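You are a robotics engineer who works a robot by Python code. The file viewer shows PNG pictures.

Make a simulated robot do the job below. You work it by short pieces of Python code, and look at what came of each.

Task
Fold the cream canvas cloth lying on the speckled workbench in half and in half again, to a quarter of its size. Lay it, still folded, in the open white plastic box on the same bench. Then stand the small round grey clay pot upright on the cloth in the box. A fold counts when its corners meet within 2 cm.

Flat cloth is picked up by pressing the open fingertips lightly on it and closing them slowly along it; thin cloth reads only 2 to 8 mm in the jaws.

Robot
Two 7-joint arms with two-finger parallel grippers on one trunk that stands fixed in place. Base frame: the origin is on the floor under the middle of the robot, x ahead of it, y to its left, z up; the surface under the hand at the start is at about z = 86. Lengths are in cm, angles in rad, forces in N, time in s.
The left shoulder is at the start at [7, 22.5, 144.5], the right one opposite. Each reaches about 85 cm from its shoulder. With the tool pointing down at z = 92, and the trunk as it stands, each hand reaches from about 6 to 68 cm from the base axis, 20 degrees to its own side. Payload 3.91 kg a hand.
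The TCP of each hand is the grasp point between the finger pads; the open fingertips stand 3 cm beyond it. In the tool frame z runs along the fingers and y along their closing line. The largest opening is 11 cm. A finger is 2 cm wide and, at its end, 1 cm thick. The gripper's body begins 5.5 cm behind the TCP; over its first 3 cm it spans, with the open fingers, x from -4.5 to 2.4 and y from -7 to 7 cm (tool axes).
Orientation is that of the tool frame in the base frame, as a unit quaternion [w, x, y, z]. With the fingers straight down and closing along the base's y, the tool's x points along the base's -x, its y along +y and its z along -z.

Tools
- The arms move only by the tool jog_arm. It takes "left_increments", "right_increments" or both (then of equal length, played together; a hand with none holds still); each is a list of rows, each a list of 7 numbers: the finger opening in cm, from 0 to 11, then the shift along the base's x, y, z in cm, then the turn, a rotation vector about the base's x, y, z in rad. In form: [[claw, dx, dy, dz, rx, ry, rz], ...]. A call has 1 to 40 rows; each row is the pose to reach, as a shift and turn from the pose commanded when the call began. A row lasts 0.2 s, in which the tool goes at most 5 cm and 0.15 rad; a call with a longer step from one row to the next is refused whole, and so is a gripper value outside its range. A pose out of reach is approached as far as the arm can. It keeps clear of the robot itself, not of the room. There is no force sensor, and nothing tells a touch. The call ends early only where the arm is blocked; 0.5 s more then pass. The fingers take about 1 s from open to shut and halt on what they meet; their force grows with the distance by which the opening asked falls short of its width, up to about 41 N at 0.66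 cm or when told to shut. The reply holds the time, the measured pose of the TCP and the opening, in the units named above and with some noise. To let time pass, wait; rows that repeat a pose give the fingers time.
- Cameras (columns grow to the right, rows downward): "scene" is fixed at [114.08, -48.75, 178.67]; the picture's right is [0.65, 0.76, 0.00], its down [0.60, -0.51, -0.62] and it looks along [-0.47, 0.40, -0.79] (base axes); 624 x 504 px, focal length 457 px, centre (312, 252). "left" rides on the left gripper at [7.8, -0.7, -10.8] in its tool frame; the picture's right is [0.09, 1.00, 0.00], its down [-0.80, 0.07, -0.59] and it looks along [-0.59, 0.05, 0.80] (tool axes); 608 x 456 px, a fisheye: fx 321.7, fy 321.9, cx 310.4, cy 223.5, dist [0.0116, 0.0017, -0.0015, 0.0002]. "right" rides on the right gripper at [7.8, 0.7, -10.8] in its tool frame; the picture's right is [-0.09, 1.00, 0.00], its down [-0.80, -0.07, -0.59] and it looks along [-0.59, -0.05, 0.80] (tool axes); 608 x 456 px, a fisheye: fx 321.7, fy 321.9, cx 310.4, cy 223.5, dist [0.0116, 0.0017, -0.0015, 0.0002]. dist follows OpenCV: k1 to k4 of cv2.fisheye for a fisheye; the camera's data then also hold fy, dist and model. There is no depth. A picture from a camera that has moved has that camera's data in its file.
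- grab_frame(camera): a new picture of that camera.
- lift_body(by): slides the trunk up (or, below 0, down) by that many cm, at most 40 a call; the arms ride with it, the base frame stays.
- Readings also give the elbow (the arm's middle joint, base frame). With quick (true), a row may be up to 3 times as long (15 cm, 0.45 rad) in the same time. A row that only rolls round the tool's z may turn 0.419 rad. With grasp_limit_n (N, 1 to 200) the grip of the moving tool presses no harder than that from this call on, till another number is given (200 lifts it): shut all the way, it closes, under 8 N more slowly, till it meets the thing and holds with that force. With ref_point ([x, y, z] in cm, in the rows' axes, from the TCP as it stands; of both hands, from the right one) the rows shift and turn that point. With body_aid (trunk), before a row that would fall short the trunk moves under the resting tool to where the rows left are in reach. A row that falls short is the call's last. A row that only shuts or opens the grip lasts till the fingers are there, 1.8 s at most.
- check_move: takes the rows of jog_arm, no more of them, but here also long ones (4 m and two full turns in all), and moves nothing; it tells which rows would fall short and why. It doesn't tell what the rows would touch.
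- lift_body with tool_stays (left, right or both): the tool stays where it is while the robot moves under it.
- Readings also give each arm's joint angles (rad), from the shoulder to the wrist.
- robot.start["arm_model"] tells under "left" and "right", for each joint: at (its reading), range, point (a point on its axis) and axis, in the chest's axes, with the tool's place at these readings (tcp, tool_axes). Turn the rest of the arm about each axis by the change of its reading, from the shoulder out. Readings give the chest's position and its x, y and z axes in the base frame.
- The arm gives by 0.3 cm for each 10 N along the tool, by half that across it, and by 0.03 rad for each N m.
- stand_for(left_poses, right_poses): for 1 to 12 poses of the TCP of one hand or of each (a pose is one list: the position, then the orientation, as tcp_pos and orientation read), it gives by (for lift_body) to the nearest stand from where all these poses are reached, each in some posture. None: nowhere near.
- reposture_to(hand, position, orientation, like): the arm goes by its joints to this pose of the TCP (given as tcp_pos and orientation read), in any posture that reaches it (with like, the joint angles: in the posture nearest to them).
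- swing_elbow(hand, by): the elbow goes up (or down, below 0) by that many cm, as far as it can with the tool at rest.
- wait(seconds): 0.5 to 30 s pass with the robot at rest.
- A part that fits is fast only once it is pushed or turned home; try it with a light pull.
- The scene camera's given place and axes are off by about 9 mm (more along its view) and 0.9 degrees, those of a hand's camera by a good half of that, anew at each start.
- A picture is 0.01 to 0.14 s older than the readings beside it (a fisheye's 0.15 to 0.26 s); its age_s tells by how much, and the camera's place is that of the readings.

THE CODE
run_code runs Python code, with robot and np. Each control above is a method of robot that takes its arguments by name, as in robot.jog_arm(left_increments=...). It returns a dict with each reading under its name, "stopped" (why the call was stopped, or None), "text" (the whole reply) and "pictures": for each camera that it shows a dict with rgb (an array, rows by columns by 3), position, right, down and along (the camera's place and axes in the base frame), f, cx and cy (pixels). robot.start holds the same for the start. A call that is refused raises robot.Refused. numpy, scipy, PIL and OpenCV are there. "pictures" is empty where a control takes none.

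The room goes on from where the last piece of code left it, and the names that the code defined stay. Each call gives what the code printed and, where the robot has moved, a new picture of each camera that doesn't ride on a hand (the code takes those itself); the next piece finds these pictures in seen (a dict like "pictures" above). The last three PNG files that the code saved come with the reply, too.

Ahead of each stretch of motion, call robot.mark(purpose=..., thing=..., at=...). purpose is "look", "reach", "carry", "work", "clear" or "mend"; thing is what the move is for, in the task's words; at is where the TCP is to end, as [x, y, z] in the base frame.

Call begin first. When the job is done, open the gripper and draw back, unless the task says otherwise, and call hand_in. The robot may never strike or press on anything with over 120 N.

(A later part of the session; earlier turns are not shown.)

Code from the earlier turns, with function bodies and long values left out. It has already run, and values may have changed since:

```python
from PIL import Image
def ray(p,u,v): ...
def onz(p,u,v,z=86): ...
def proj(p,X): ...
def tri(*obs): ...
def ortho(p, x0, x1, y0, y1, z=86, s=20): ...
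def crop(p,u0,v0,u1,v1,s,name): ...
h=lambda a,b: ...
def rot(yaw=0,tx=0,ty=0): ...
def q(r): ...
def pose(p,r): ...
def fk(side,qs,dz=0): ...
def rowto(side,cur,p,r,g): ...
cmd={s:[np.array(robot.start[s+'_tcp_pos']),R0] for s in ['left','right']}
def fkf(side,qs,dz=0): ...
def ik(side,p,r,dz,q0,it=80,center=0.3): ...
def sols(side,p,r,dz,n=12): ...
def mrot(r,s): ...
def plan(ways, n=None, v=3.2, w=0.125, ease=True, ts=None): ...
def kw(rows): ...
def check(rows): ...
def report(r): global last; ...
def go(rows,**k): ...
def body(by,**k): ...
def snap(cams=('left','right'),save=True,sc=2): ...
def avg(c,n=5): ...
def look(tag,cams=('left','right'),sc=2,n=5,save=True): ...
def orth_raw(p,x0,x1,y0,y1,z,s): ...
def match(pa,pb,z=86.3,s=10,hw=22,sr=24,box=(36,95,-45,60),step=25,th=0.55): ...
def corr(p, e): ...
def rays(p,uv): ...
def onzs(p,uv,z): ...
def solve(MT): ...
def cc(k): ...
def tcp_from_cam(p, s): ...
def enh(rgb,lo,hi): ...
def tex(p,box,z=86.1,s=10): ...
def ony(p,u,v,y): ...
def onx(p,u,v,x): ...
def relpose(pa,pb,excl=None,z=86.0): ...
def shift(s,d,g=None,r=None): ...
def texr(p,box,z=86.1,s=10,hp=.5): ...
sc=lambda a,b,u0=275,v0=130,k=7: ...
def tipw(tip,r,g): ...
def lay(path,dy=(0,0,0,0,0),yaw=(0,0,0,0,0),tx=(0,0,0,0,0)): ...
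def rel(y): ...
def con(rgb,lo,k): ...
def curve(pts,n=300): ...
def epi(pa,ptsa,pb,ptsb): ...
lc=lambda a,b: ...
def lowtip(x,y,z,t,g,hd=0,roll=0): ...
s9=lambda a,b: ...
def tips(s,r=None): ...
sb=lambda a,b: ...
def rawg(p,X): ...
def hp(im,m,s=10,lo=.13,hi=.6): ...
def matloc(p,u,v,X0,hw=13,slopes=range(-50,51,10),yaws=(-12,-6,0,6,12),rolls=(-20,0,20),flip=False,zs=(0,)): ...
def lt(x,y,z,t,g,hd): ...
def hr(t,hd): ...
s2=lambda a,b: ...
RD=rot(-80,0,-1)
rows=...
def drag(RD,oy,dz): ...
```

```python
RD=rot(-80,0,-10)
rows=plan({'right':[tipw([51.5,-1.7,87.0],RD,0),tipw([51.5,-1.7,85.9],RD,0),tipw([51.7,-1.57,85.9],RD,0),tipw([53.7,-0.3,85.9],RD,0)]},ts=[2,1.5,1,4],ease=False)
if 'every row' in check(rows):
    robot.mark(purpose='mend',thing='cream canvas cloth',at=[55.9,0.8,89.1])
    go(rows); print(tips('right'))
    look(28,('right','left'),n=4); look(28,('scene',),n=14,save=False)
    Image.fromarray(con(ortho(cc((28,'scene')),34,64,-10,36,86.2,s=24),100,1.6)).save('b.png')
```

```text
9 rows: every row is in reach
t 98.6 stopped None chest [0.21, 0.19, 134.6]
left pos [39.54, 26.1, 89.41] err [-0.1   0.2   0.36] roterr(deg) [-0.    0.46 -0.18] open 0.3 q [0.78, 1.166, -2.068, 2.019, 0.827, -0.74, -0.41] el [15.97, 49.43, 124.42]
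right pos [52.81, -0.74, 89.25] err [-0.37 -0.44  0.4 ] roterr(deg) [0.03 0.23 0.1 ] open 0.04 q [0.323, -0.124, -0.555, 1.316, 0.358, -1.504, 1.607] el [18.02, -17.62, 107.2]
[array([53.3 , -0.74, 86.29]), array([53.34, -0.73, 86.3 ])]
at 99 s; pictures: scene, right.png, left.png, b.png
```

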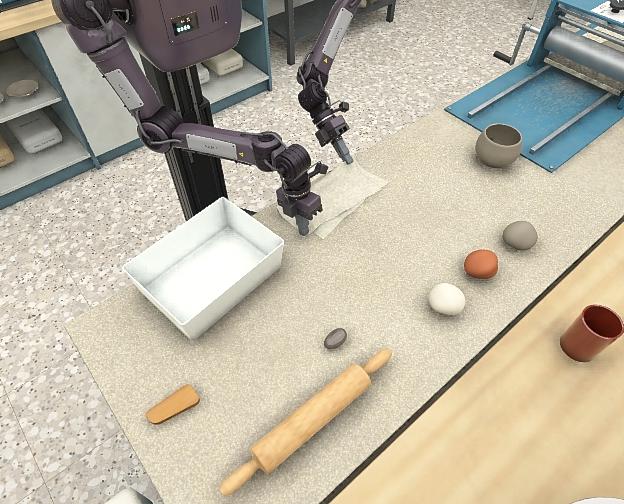

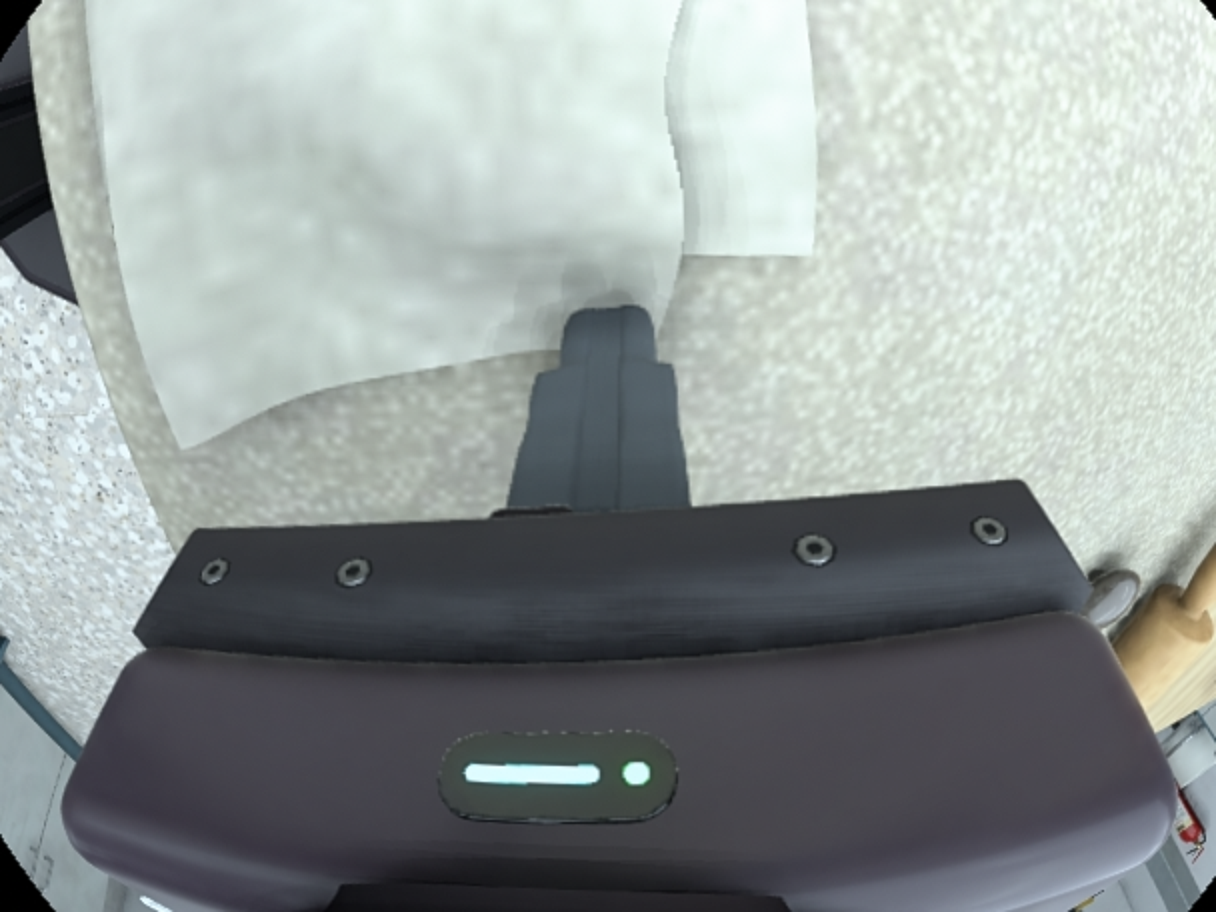

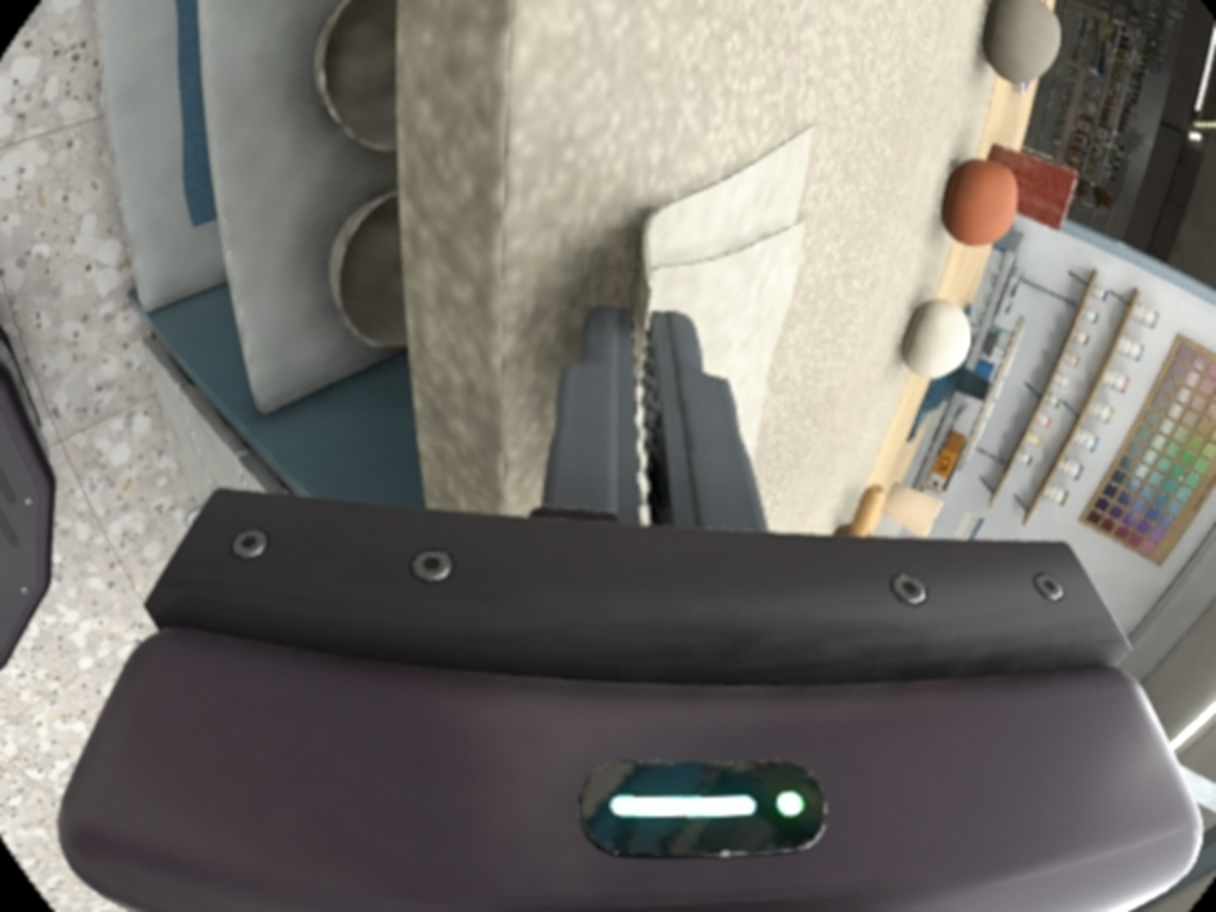

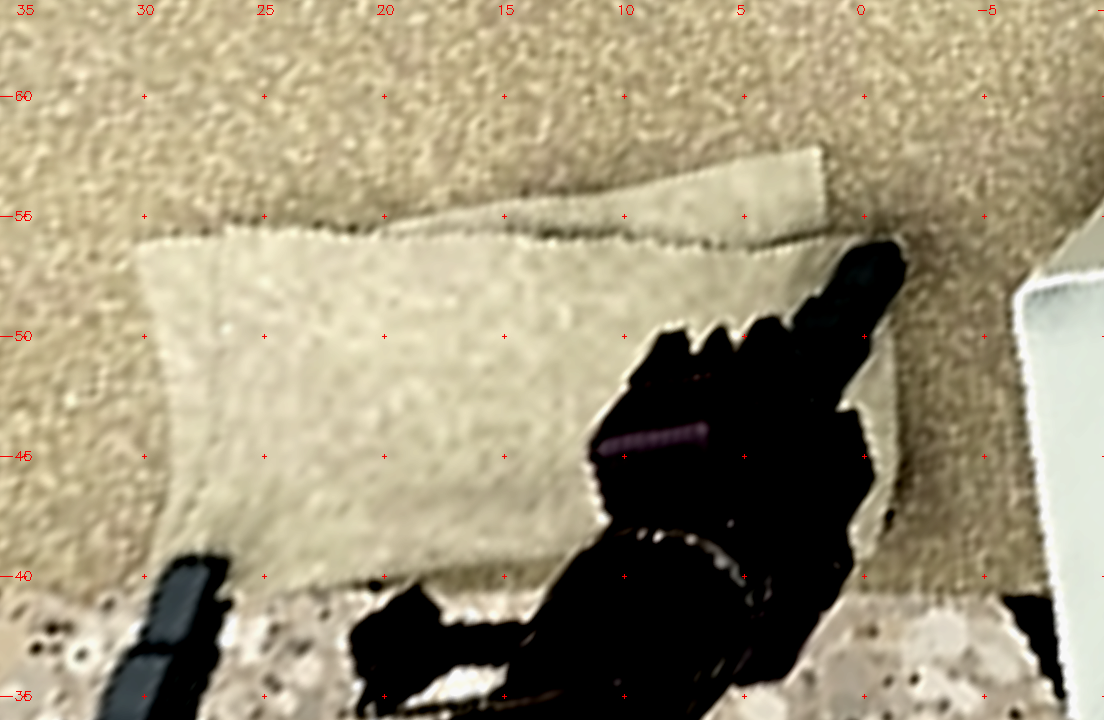

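```python
RD2=rot(-80,0,-12); LD=rot(-95,0,-2)
rows=plan({'right':[tipw([53.7,-0.3,87.5],RD,0),tipw([55,0.8,88.6],RD,0),tipw([57,2.0,88.6],RD2,0),tipw([57.9,2.5,88.4],RD2,0),tipw([58.2,2.7,88.2],RD2,0)],
           'left':[tipw([41.9,25.9,87.4],hr(52,0),1.6),tipw([38.6,25.9,89.8],hr(50,0),1.6),tipw([43,25.8,92.5],hr(28,0),0.5),tipw([53,25.6,90.5],LD,0),tipw([53.7,25.6,88.5],LD,0)]},ts=[2,2.5,3.5,4,2],ease=False)
if 'every row' in check(rows):
    robot.mark(purpose='mend',thing='cream canvas cloth',at=[53.7,25.6,89.2])
    go(rows); print(tips('right'),tips('left'))
    look(29,('right','left'),n=6); look(29,('scene',),n=14,save=False)
    Image.fromarray(con(ortho(cc((29,'scene')),34,64,-10,36,86.2,s=24),100,1.6)).save('b.png')
```

```text
15 rows: every row is in reach
t 102.7 stopped None chest [0.66, 0.25, 134.42]
left pos [53.41, 25.35, 91.68] err [-0.19 -0.25  0.18] roterr(deg) [-0.18 -0.18  0.21] open 0.0 q [1.281, 0.726, -1.656, 1.335, -1.211, -0.168, 0.506] el [29.72, 41.02, 127.94]
right pos [57.52, 2.28, 91.2] err [-0.06 -0.42  0.07] roterr(deg) [-0.16  0.   -0.14] open 0.04 q [0.487, -0.166, -0.532, 1.143, 0.009, -1.464, 1.944] el [22.65, -16.54, 109.08]
[array([58.12,  2.27, 88.26]), array([58.16,  2.27, 88.27])] [array([53.52, 25.34, 88.68]), array([53.52, 25.34, 88.68])]
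at 103 s; pictures: scene, right.png, left.png, b.png
```

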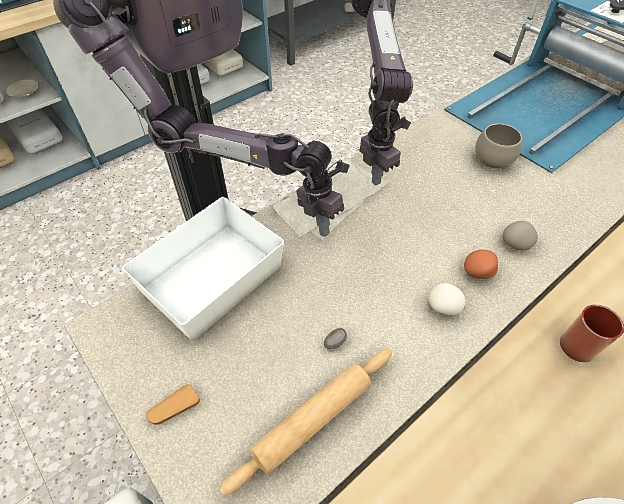

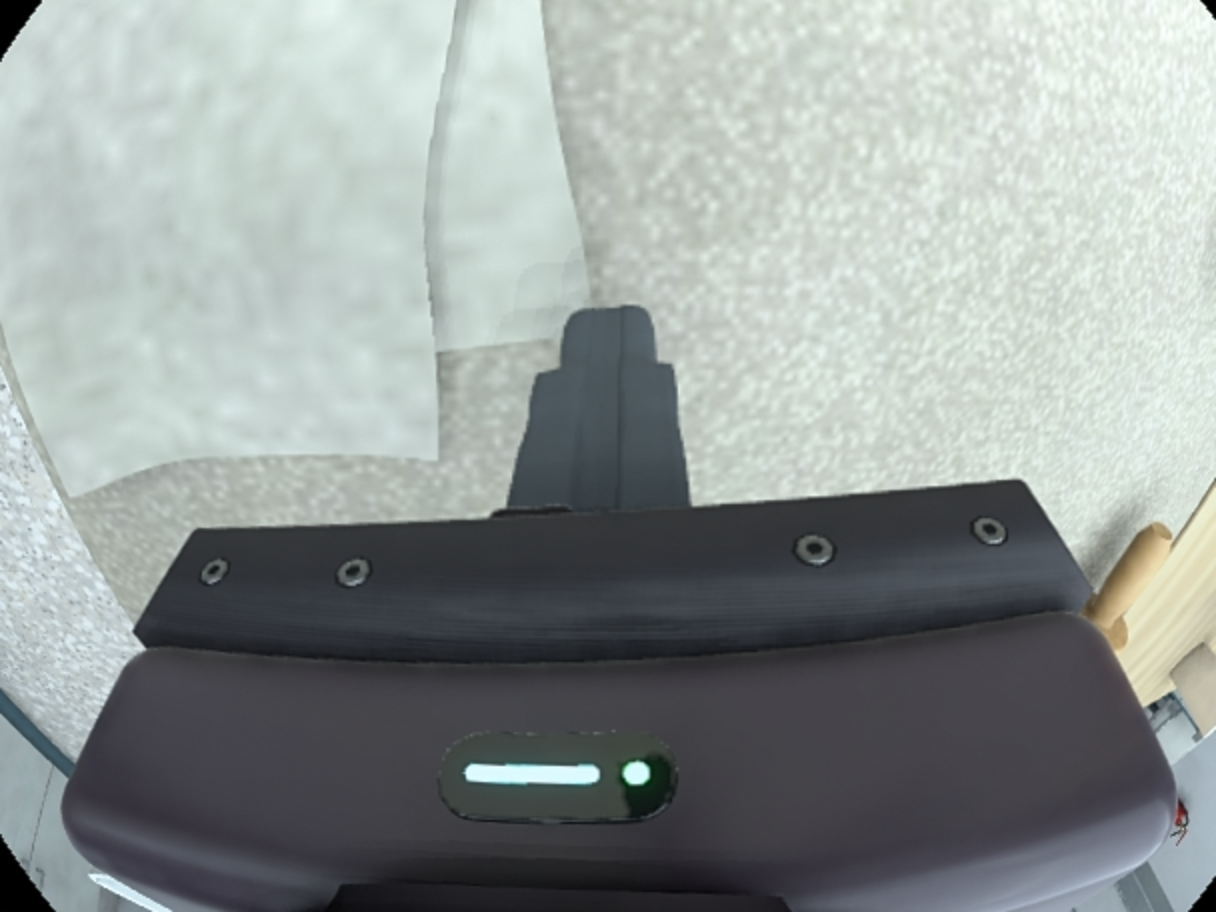

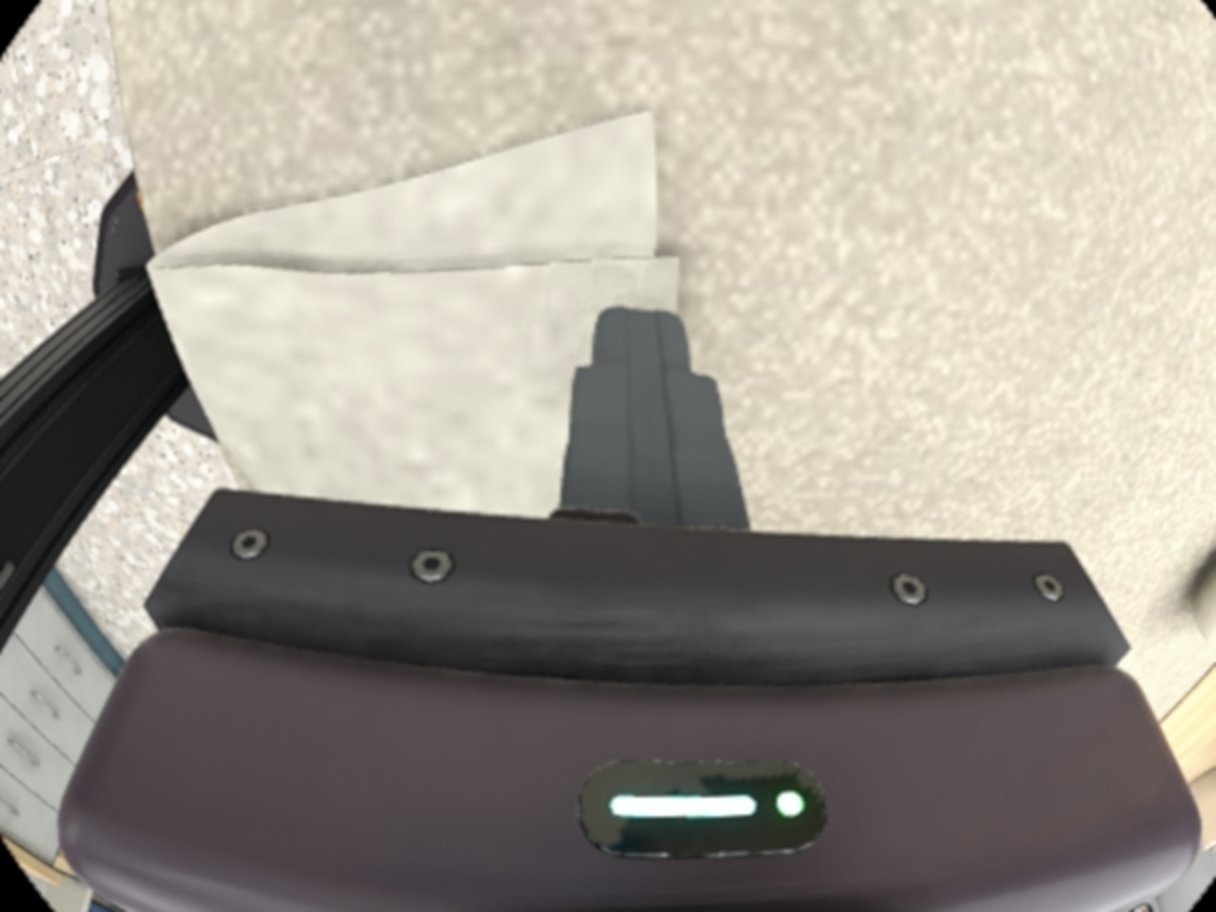

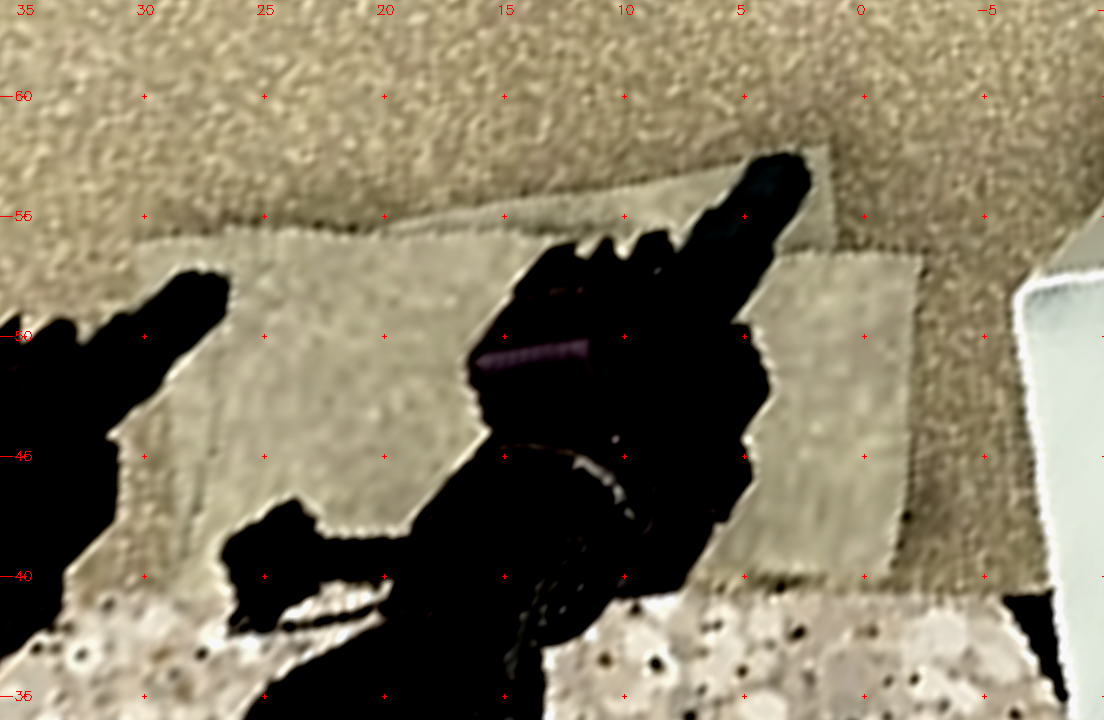

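```python
LD=rot(-95,0,0)
rows=plan({'right':[tipw([57.9,3.1,86.8],RD2,0),tipw([57.9,3.1,85.85],RD2,0),tipw([57.9,3.1,85.85],RD2,0),tipw([57.9,3.1,85.85],RD2,0)],
           'left':[tipw([54.05,25.9,86.9],LD,0),tipw([54.05,25.9,85.8],LD,0),tipw([54.05,26.1,85.8],LD,0),tipw([53.8,27.9,85.8],rot(-89,0,0),0)]},ts=[1.5,1.5,1,5],ease=False)
if 'every row' in check(rows):
    robot.mark(purpose='mend',thing='cream canvas cloth',at=[53.5,29,89.2])
    go(rows); print(tips('right'),tips('left'))
    look(30,('right','left'),n=6); look(30,('scene',),n=14,save=False)
    Image.fromarray(con(ortho(cc((30,'scene')),34,64,-10,36,86.2,s=24),100,1.6)).save('b.png')
```

```text
9 rows: every row is in reach
t 104.8 stopped None chest [0.47, 0.08, 134.42]
left pos [53.85, 27.64, 89.25] err [ 0.05 -0.26  0.45] roterr(deg) [-0.49  0.16 -0.27] open 0.0 q [1.237, 0.689, -1.655, 1.176, -1.194, -0.117, 0.489] el [30.05, 39.84, 126.32]
right pos [57.44, 2.7, 89.21] err [ 0.16 -0.4   0.43] roterr(deg) [ 0.19 -0.45  0.05] open 0.04 q [0.489, -0.175, -0.545, 1.082, 0.024, -1.403, 1.946] el [21.93, -16.19, 109.41]
[array([58.07,  2.71, 86.28]), array([58.11,  2.71, 86.28])] [array([53.84, 27.61, 86.25]), array([53.84, 27.61, 86.25])]
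at 105 s; pictures: scene, right.png, left.png, b.png
```

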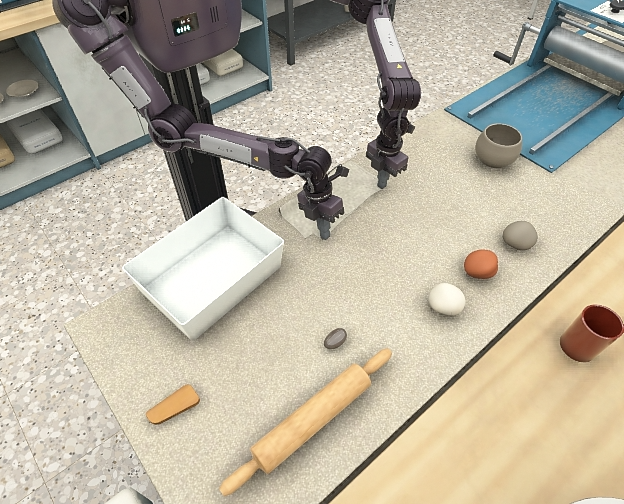

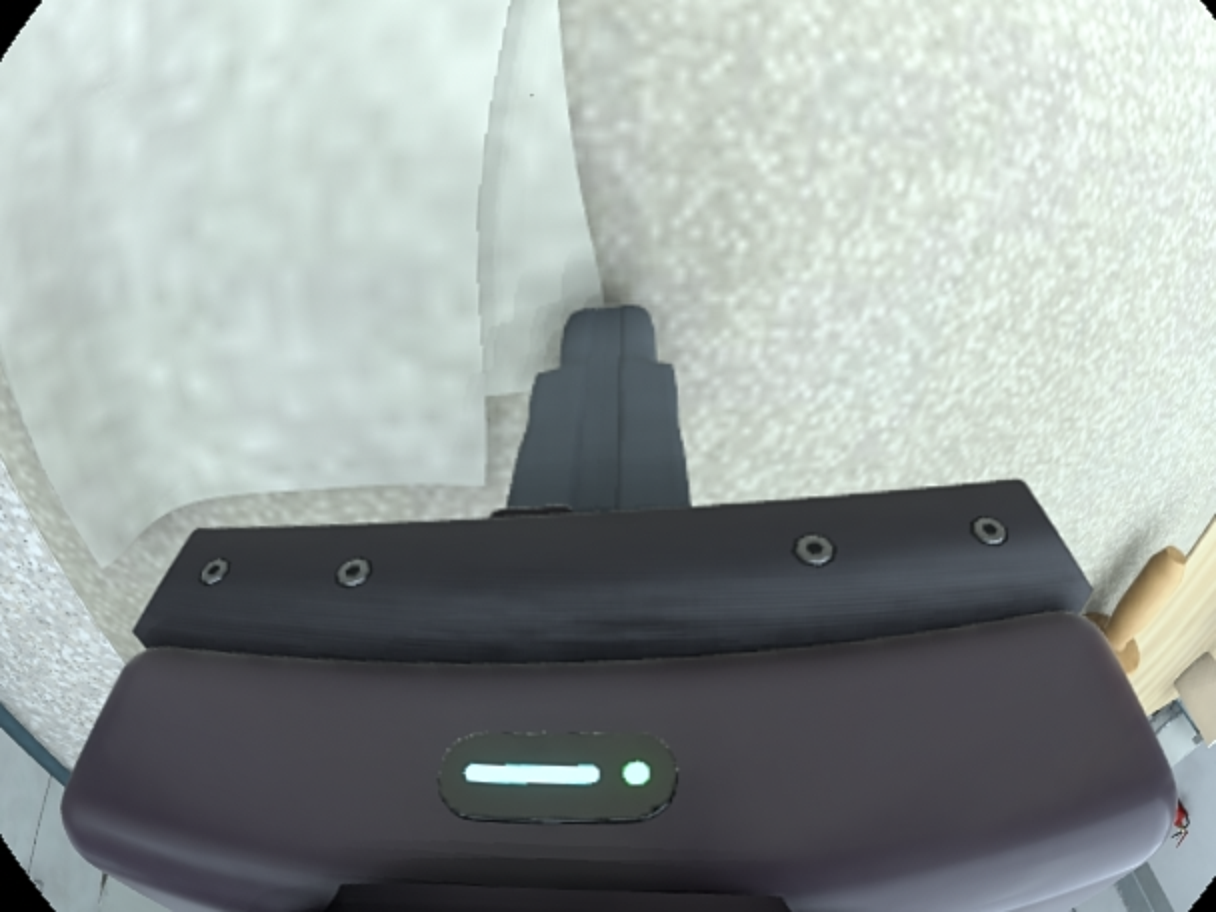

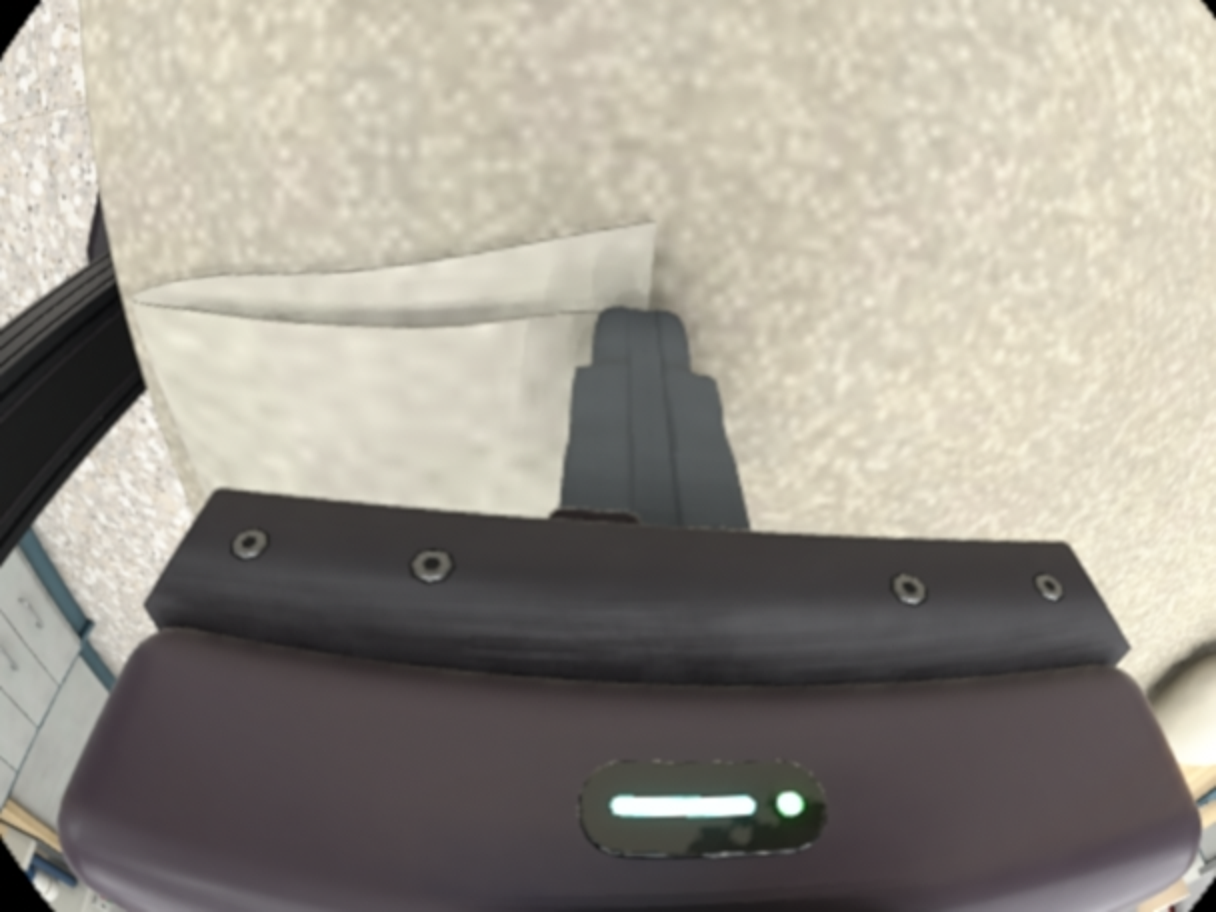

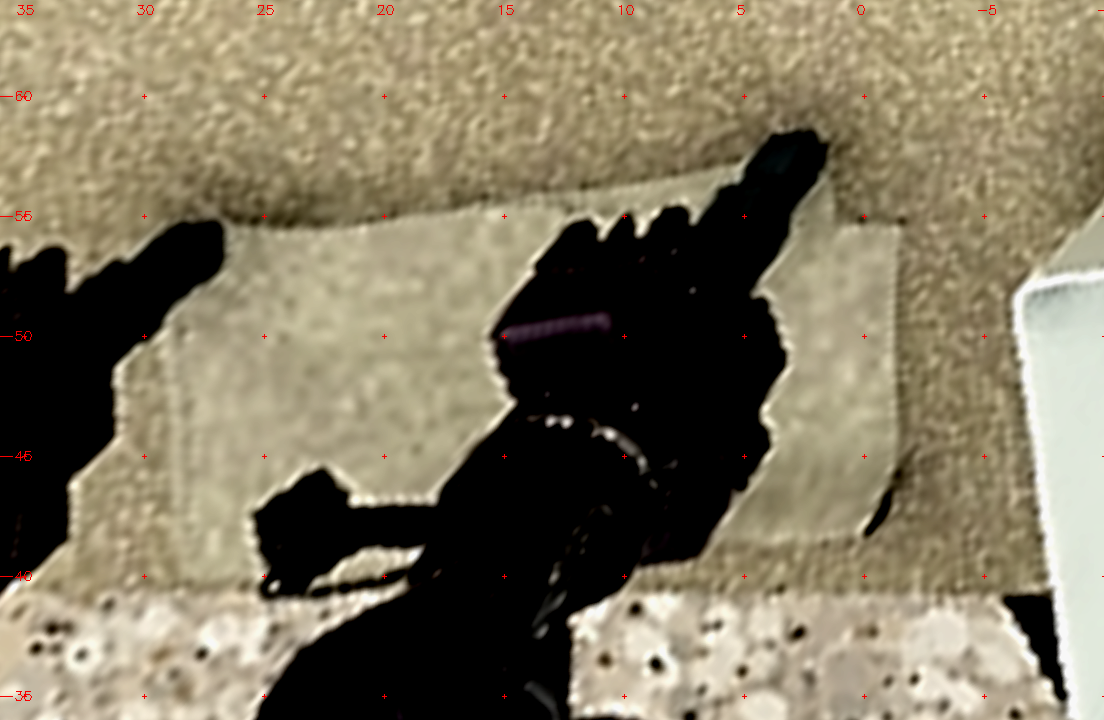

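```python
rows=plan({'right':[tipw([57.9,2.2,85.85],RD2,0)],'left':[tipw([53.85,29.4,85.8],rot(-83,0,0),0)]},ts=[6],ease=False)
if 'every row' in check(rows):
    go(rows); print(tips('right'),tips('left'))
    look(31,('right','left'),n=6); look(31,('scene',),n=14,save=False)
    Image.fromarray(con(ortho(cc((31,'scene')),34,64,-10,36,86.2,s=24),100,1.6)).save('b.png')
```

```text
6 rows: every row is in reach
t 106.4 stopped None chest [0.48, 0.18, 134.54]
left pos [53.85, 29.1, 89.21] err [ 0.   -0.3   0.41] roterr(deg) [-0.32 -0.02 -0.51] open 0.0 q [1.227, 0.716, -1.634, 1.171, -1.199, -0.122, 0.553] el [29.29, 40.79, 126.35]
right pos [57.24, 2.03, 89.28] err [-0.04 -0.17  0.5 ] roterr(deg) [ 0.5  -0.27  0.01] open 0.04 q [0.471, -0.164, -0.527, 1.108, 0.016, -1.405, 1.932] el [21.94, -16.63, 109.34]
[array([57.86,  2.05, 86.34]), array([57.9 ,  2.06, 86.35])] [array([53.85, 29.08, 86.21]), array([53.85, 29.08, 86.21])]
at 106 s; pictures: scene, right.png, left.png, b.png
```

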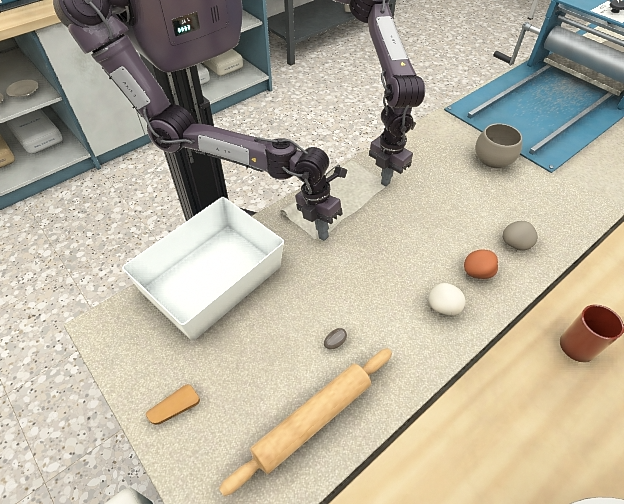

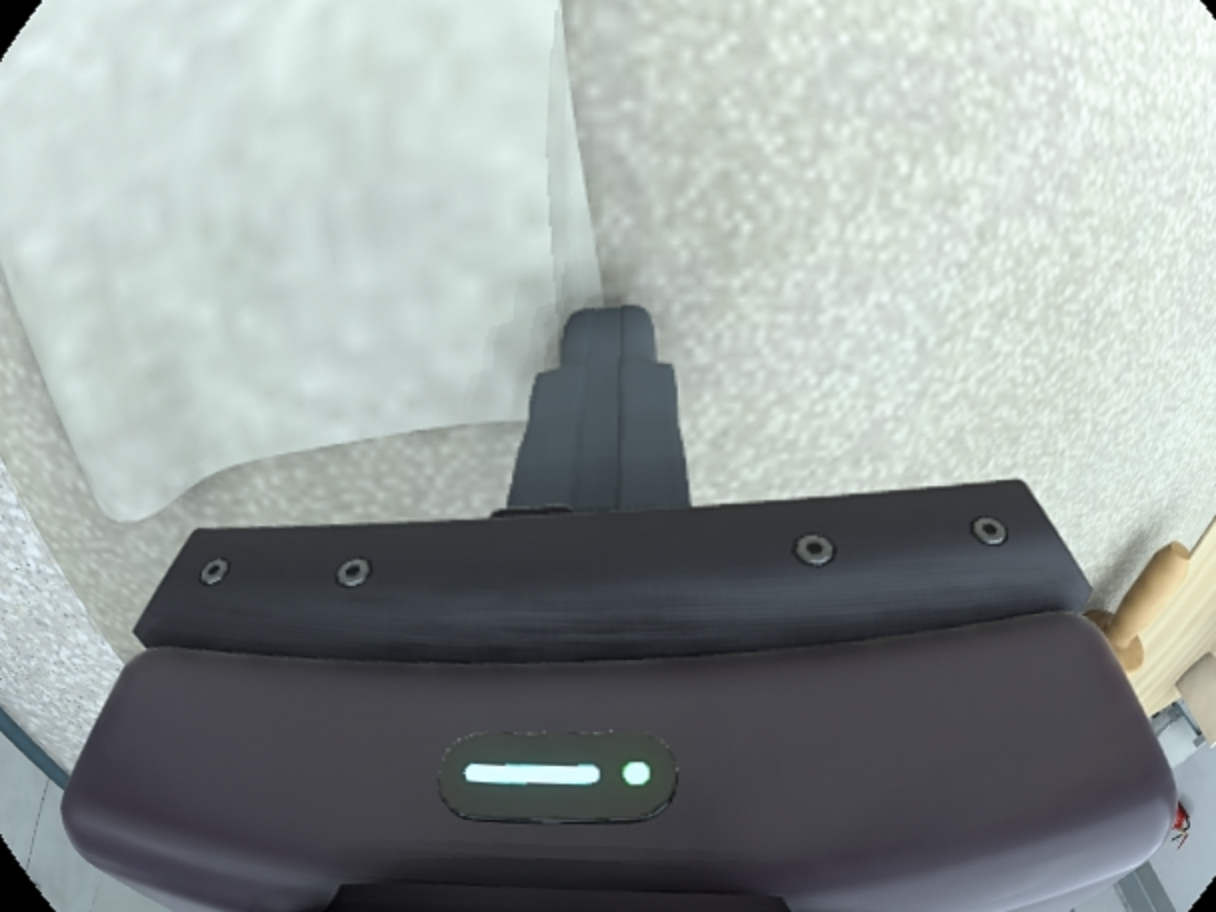

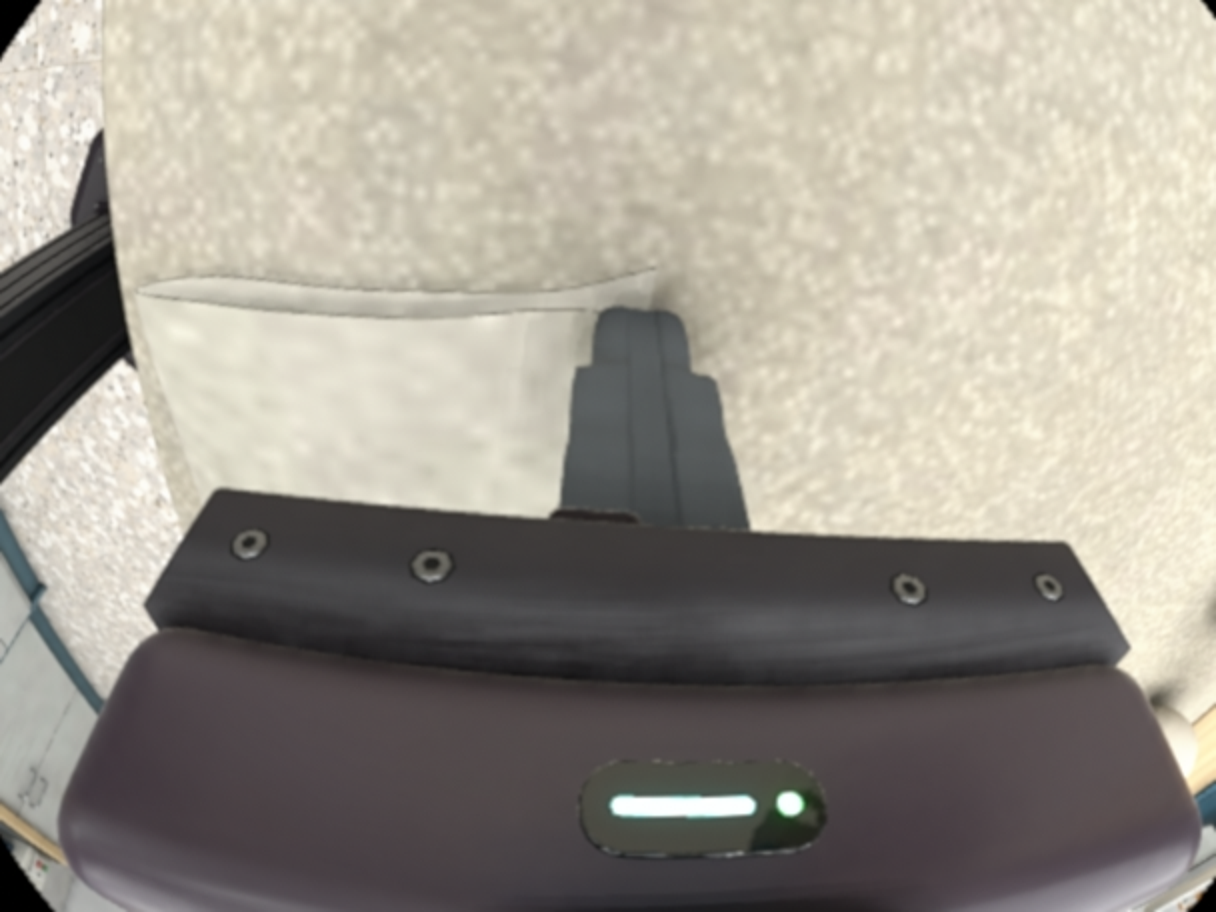

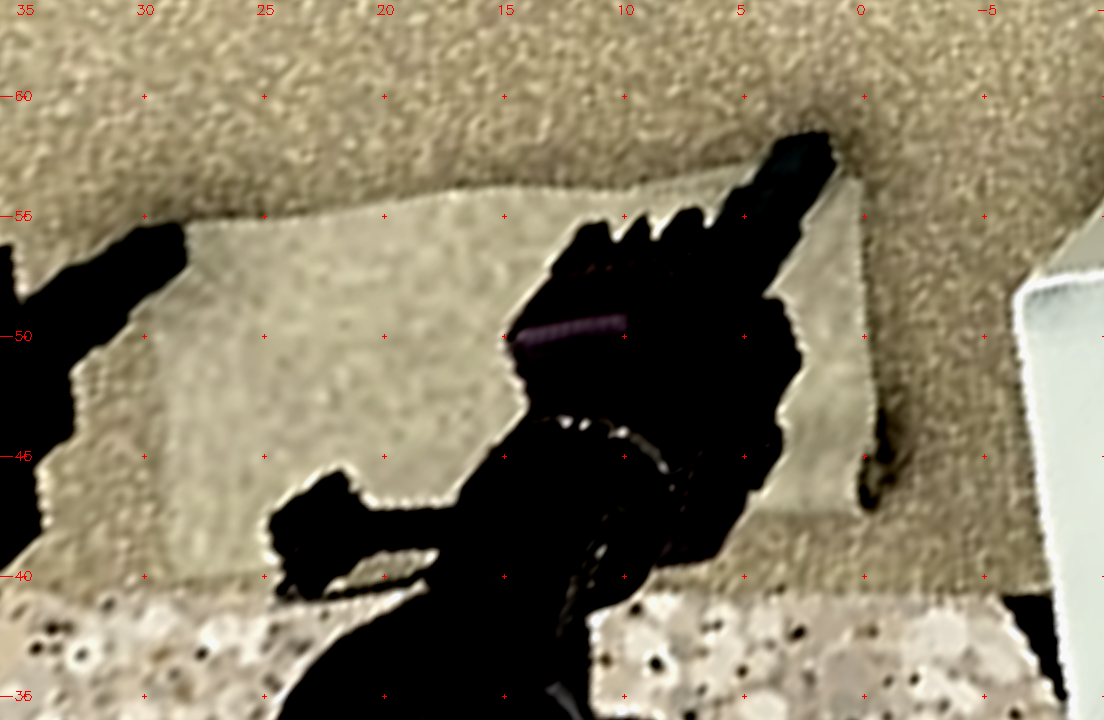

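```python
rows=plan({'left':[tipw([53.7,29.8,85.8],rot(-81.5,0,0),0)]},ts=[3],ease=False)
go(rows)
for yawR in [(-70,-30,5.6)]:
    rows=plan({'left':[tipw([53.7,29.8,88],rot(-81.5,0,0),0),tipw([54,35,95],rot(-60,0,-3),3),tipw([55,45,101],rot(-25,0,-5),5)],
           'right':[tipw([57.9,2.2,88],RD2,0),tipw([54,6,93],rot(-45,4,-10),3),tipw([48.6,14.5,94],rot(5.6,0,0),6.4)]})
    check(rows)
    for x,m,el in sols('right',[48.6,15,89.2],rot(5.6),-10,14):
        s=f'{x} m{m:.2f} el{el}'
        for p,r in [([49,22,103],rot(5,10)),([49,6,90],rot(5,40)),([49,-15,112],rot(7,0)),([51,-31,91],rot(7,20))]:
            x,e,m,el=ik('right',p,r,-10,x); s+=f' | e{e:.1f} m{m:.2f} el{el.round()}'
        print(s)
```

```text
t 107.5 stopped None chest [0.52, 0.2, 134.53]
left pos [53.67, 29.52, 89.24] err [-0.03 -0.28  0.44] roterr(deg) [-0.71 -0.3   0.1 ] open 0.0 q [1.222, 0.731, -1.625, 1.18, -1.196, -0.124, 0.579] el [29.05, 41.14, 126.32]
right pos [57.23, 1.98, 89.28] err [-0.05 -0.22  0.5 ] roterr(deg) [ 0.5  -0.27  0.01] open 0.04 q [0.469, -0.164, -0.525, 1.112, 0.016, -1.407, 1.93] el [21.87, -16.55, 108.79]
16 rows: right hand would fall short: row 9, 10, 11, 12, 13, 14, 15, 16 (row 9: the arm would meet the robot's body; short by 0.9 cm and 0.087 rad; another posture of the arm reaches the last pose; with body_aid the robot looks for a place from which the rows are in reach)
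[ 0.64 -0.4  -0.58  0.74 -0.59 -1.46  1.18] m0.00 el[ 24.49  -9.83 113.62] | e12.6 m0.00 el[ 24. -10. 113.] | e0.0 m0.19 el[ 22. -22. 108.] | e0.0 m0.25 el[ 31. -36. 147.] | e0.0 m0.47 el[ 26. -45. 129.]
at 107 s; pictures: scene
```

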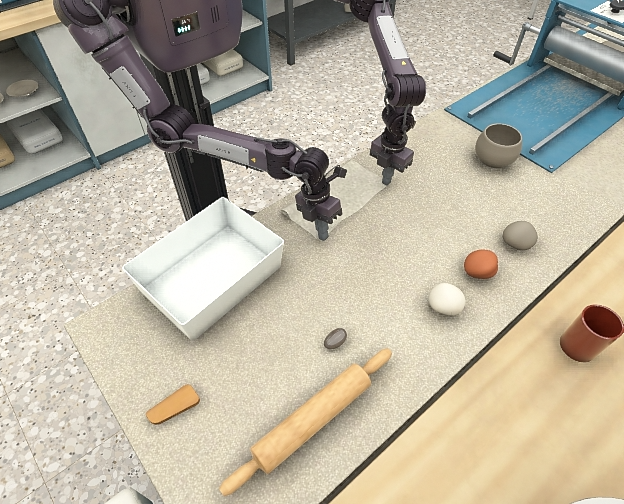

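```python
def cm(side,wl):
    return robot.check_move(**{side+'_increments':[[float(x) for x in rowto(side,cmd[side],*w_)] for w_ in wl]})['text']
for y in [12,9,6,3]:
  for ty in [0,-10]:
    r=rot(5.6,0,ty)
    print(y,ty,cm('right',[tipw([57,0,89],RD2,0),tipw([52,y-3,92],rot(-40,0,-10),3),tipw([48.6,y,90],r,6),tipw([48.6,y,86],r,6),tipw([49,y,100],r,0)])[:170])
for y in [12,9,6,3]:
    for x,m,el in sols('right',[48.6,y,89.2],rot(5.6),-10,16): print(y,x,round(m,2),el)
```

```text
12 0 every row is in reach
12 -10 every row is in reach
9 0 right hand would fall short: row 3 (row 3: the arm would meet the robot's body; short by 4.3 cm and 0.768 rad; another posture of the arm reaches the last pose; with body
9 -10 every row is in reach
6 0 right hand would fall short: row 3, 4, 5 (row 3: the arm would meet the robot's body; short by 4.4 cm and 0.803 rad; another posture of the arm reaches the last pose; wit
6 -10 every row is in reach
3 0 right hand would fall short: row 3, 4, 5 (row 3: the arm would meet the robot's body; short by 1.9 cm and 0.349 rad; another posture of the arm reaches the last pose; wit
3 -10 every row is in reach
12 [ 0.69 -0.33 -0.58  0.74 -1.   -1.4   1.54] 0.07 [ 26.16 -11.8  113.98]
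12 [ 0.48 -0.35 -0.58  0.97 -0.22 -1.56  0.78] 0.05 [ 21.41 -11.34 110.61]
12 [ 1.14 -0.36 -1.54  0.49 -1.29 -0.35  2.27] 0.04 [ 31.88 -10.   123.24]
9 [ 1.21 -0.22 -1.71  0.74 -1.27 -0.19  2.44] 0.18 [ 33.89 -13.96 124.16]
9 [ 0.55 -0.28 -0.48  0.93 -0.91 -1.53  1.36] 0.12 [ 23.46 -13.25 111.12]
9 [ 0.41 -0.3  -0.6   1.1   0.1  -1.6   0.47] 0.1 [ 19.79 -12.61 109.17]
9 [ 0.43 -0.35 -0.65  1.04  0.56 -1.58  0.07] 0.05 [ 19.92 -11.22 109.83]
6 [ 1.25 -0.11 -1.77  0.91 -1.25 -0.15  2.5 ] 0.22 [ 35.   -17.36 124.89]
6 [ 0.38 -0.24 -0.49  1.17 -0.37 -1.63  0.81] 0.16 [ 19.45 -14.53 108.33]
6 [ 0.36 -0.24 -0.58  1.19  0.15 -1.63  0.38] 0.16 [ 18.84 -14.24 108.14]
6 [ 0.49 -0.25 -0.41  1.04 -0.96 -1.59  1.33] 0.15 [ 22.16 -14.44 109.83]
3 [ 1.28 -0.01 -1.8   1.04 -1.23 -0.13  2.53] 0.24 [ 35.59 -20.46 125.46]
3 [ 0.33 -0.2  -0.59  1.26  0.33 -1.65  0.19] 0.2 [ 18.09 -15.58 107.43]
3 [ 0.38 -0.21 -0.37  1.2  -0.72 -1.65  1.05] 0.19 [ 19.45 -15.53 108.04]
at 107 s; pictures: scene
```

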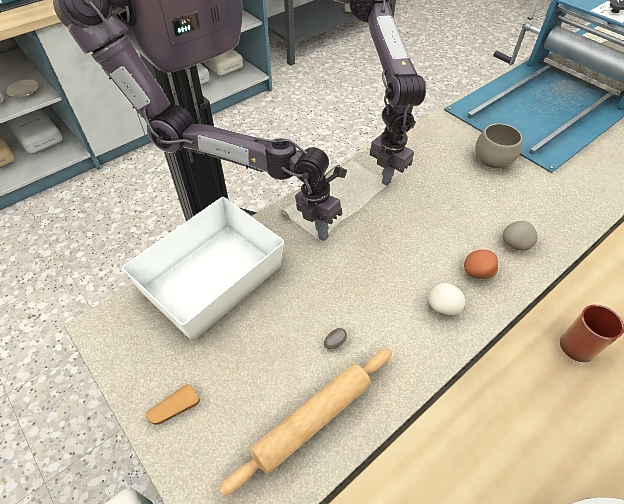

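```python
d=np.array([1.5,-7,0.05])
rows=plan({'left':[shift('left',d)],'right':[shift('right',d)]},v=0.9)
if 'every row' in check(rows):
    robot.mark(purpose='work',thing='cream canvas cloth',at=[58.7,-5,89.25])
    go(rows); print(tips('right'),tips('left'))
    look(32,('right','left'),n=6); look(32,('scene',),n=14,save=False)
    Image.fromarray(con(ortho(cc((32,'scene')),34,64,-14,32,86.2,s=24),100,1.6)).save('b.png')
```

```text
10 rows: every row is in reach
t 109.8 stopped None chest [0.33, 0.23, 134.55]
left pos [55.1, 22.9, 89.23] err [-0.1   0.1   0.38] roterr(deg) [0.16 0.01 0.1 ] open 0.0 q [1.223, 0.564, -1.607, 1.11, -1.236, -0.168, 0.674] el [31.81, 36.53, 125.51]
right pos [58.71, -4.93, 89.32] err [-0.07 -0.13  0.49] roterr(deg) [ 0.24 -0.03 -0.03] open 0.04 q [0.431, -0.089, -0.386, 1.192, -0.038, -1.424, 1.831] el [20.91, -19.46, 108.09]
[array([59.32, -4.92, 86.38]), array([59.35, -4.91, 86.39])] [array([55.1 , 22.91, 86.23]), array([55.1 , 22.91, 86.23])]
at 110 s; pictures: scene, right.png, left.png, b.png
```

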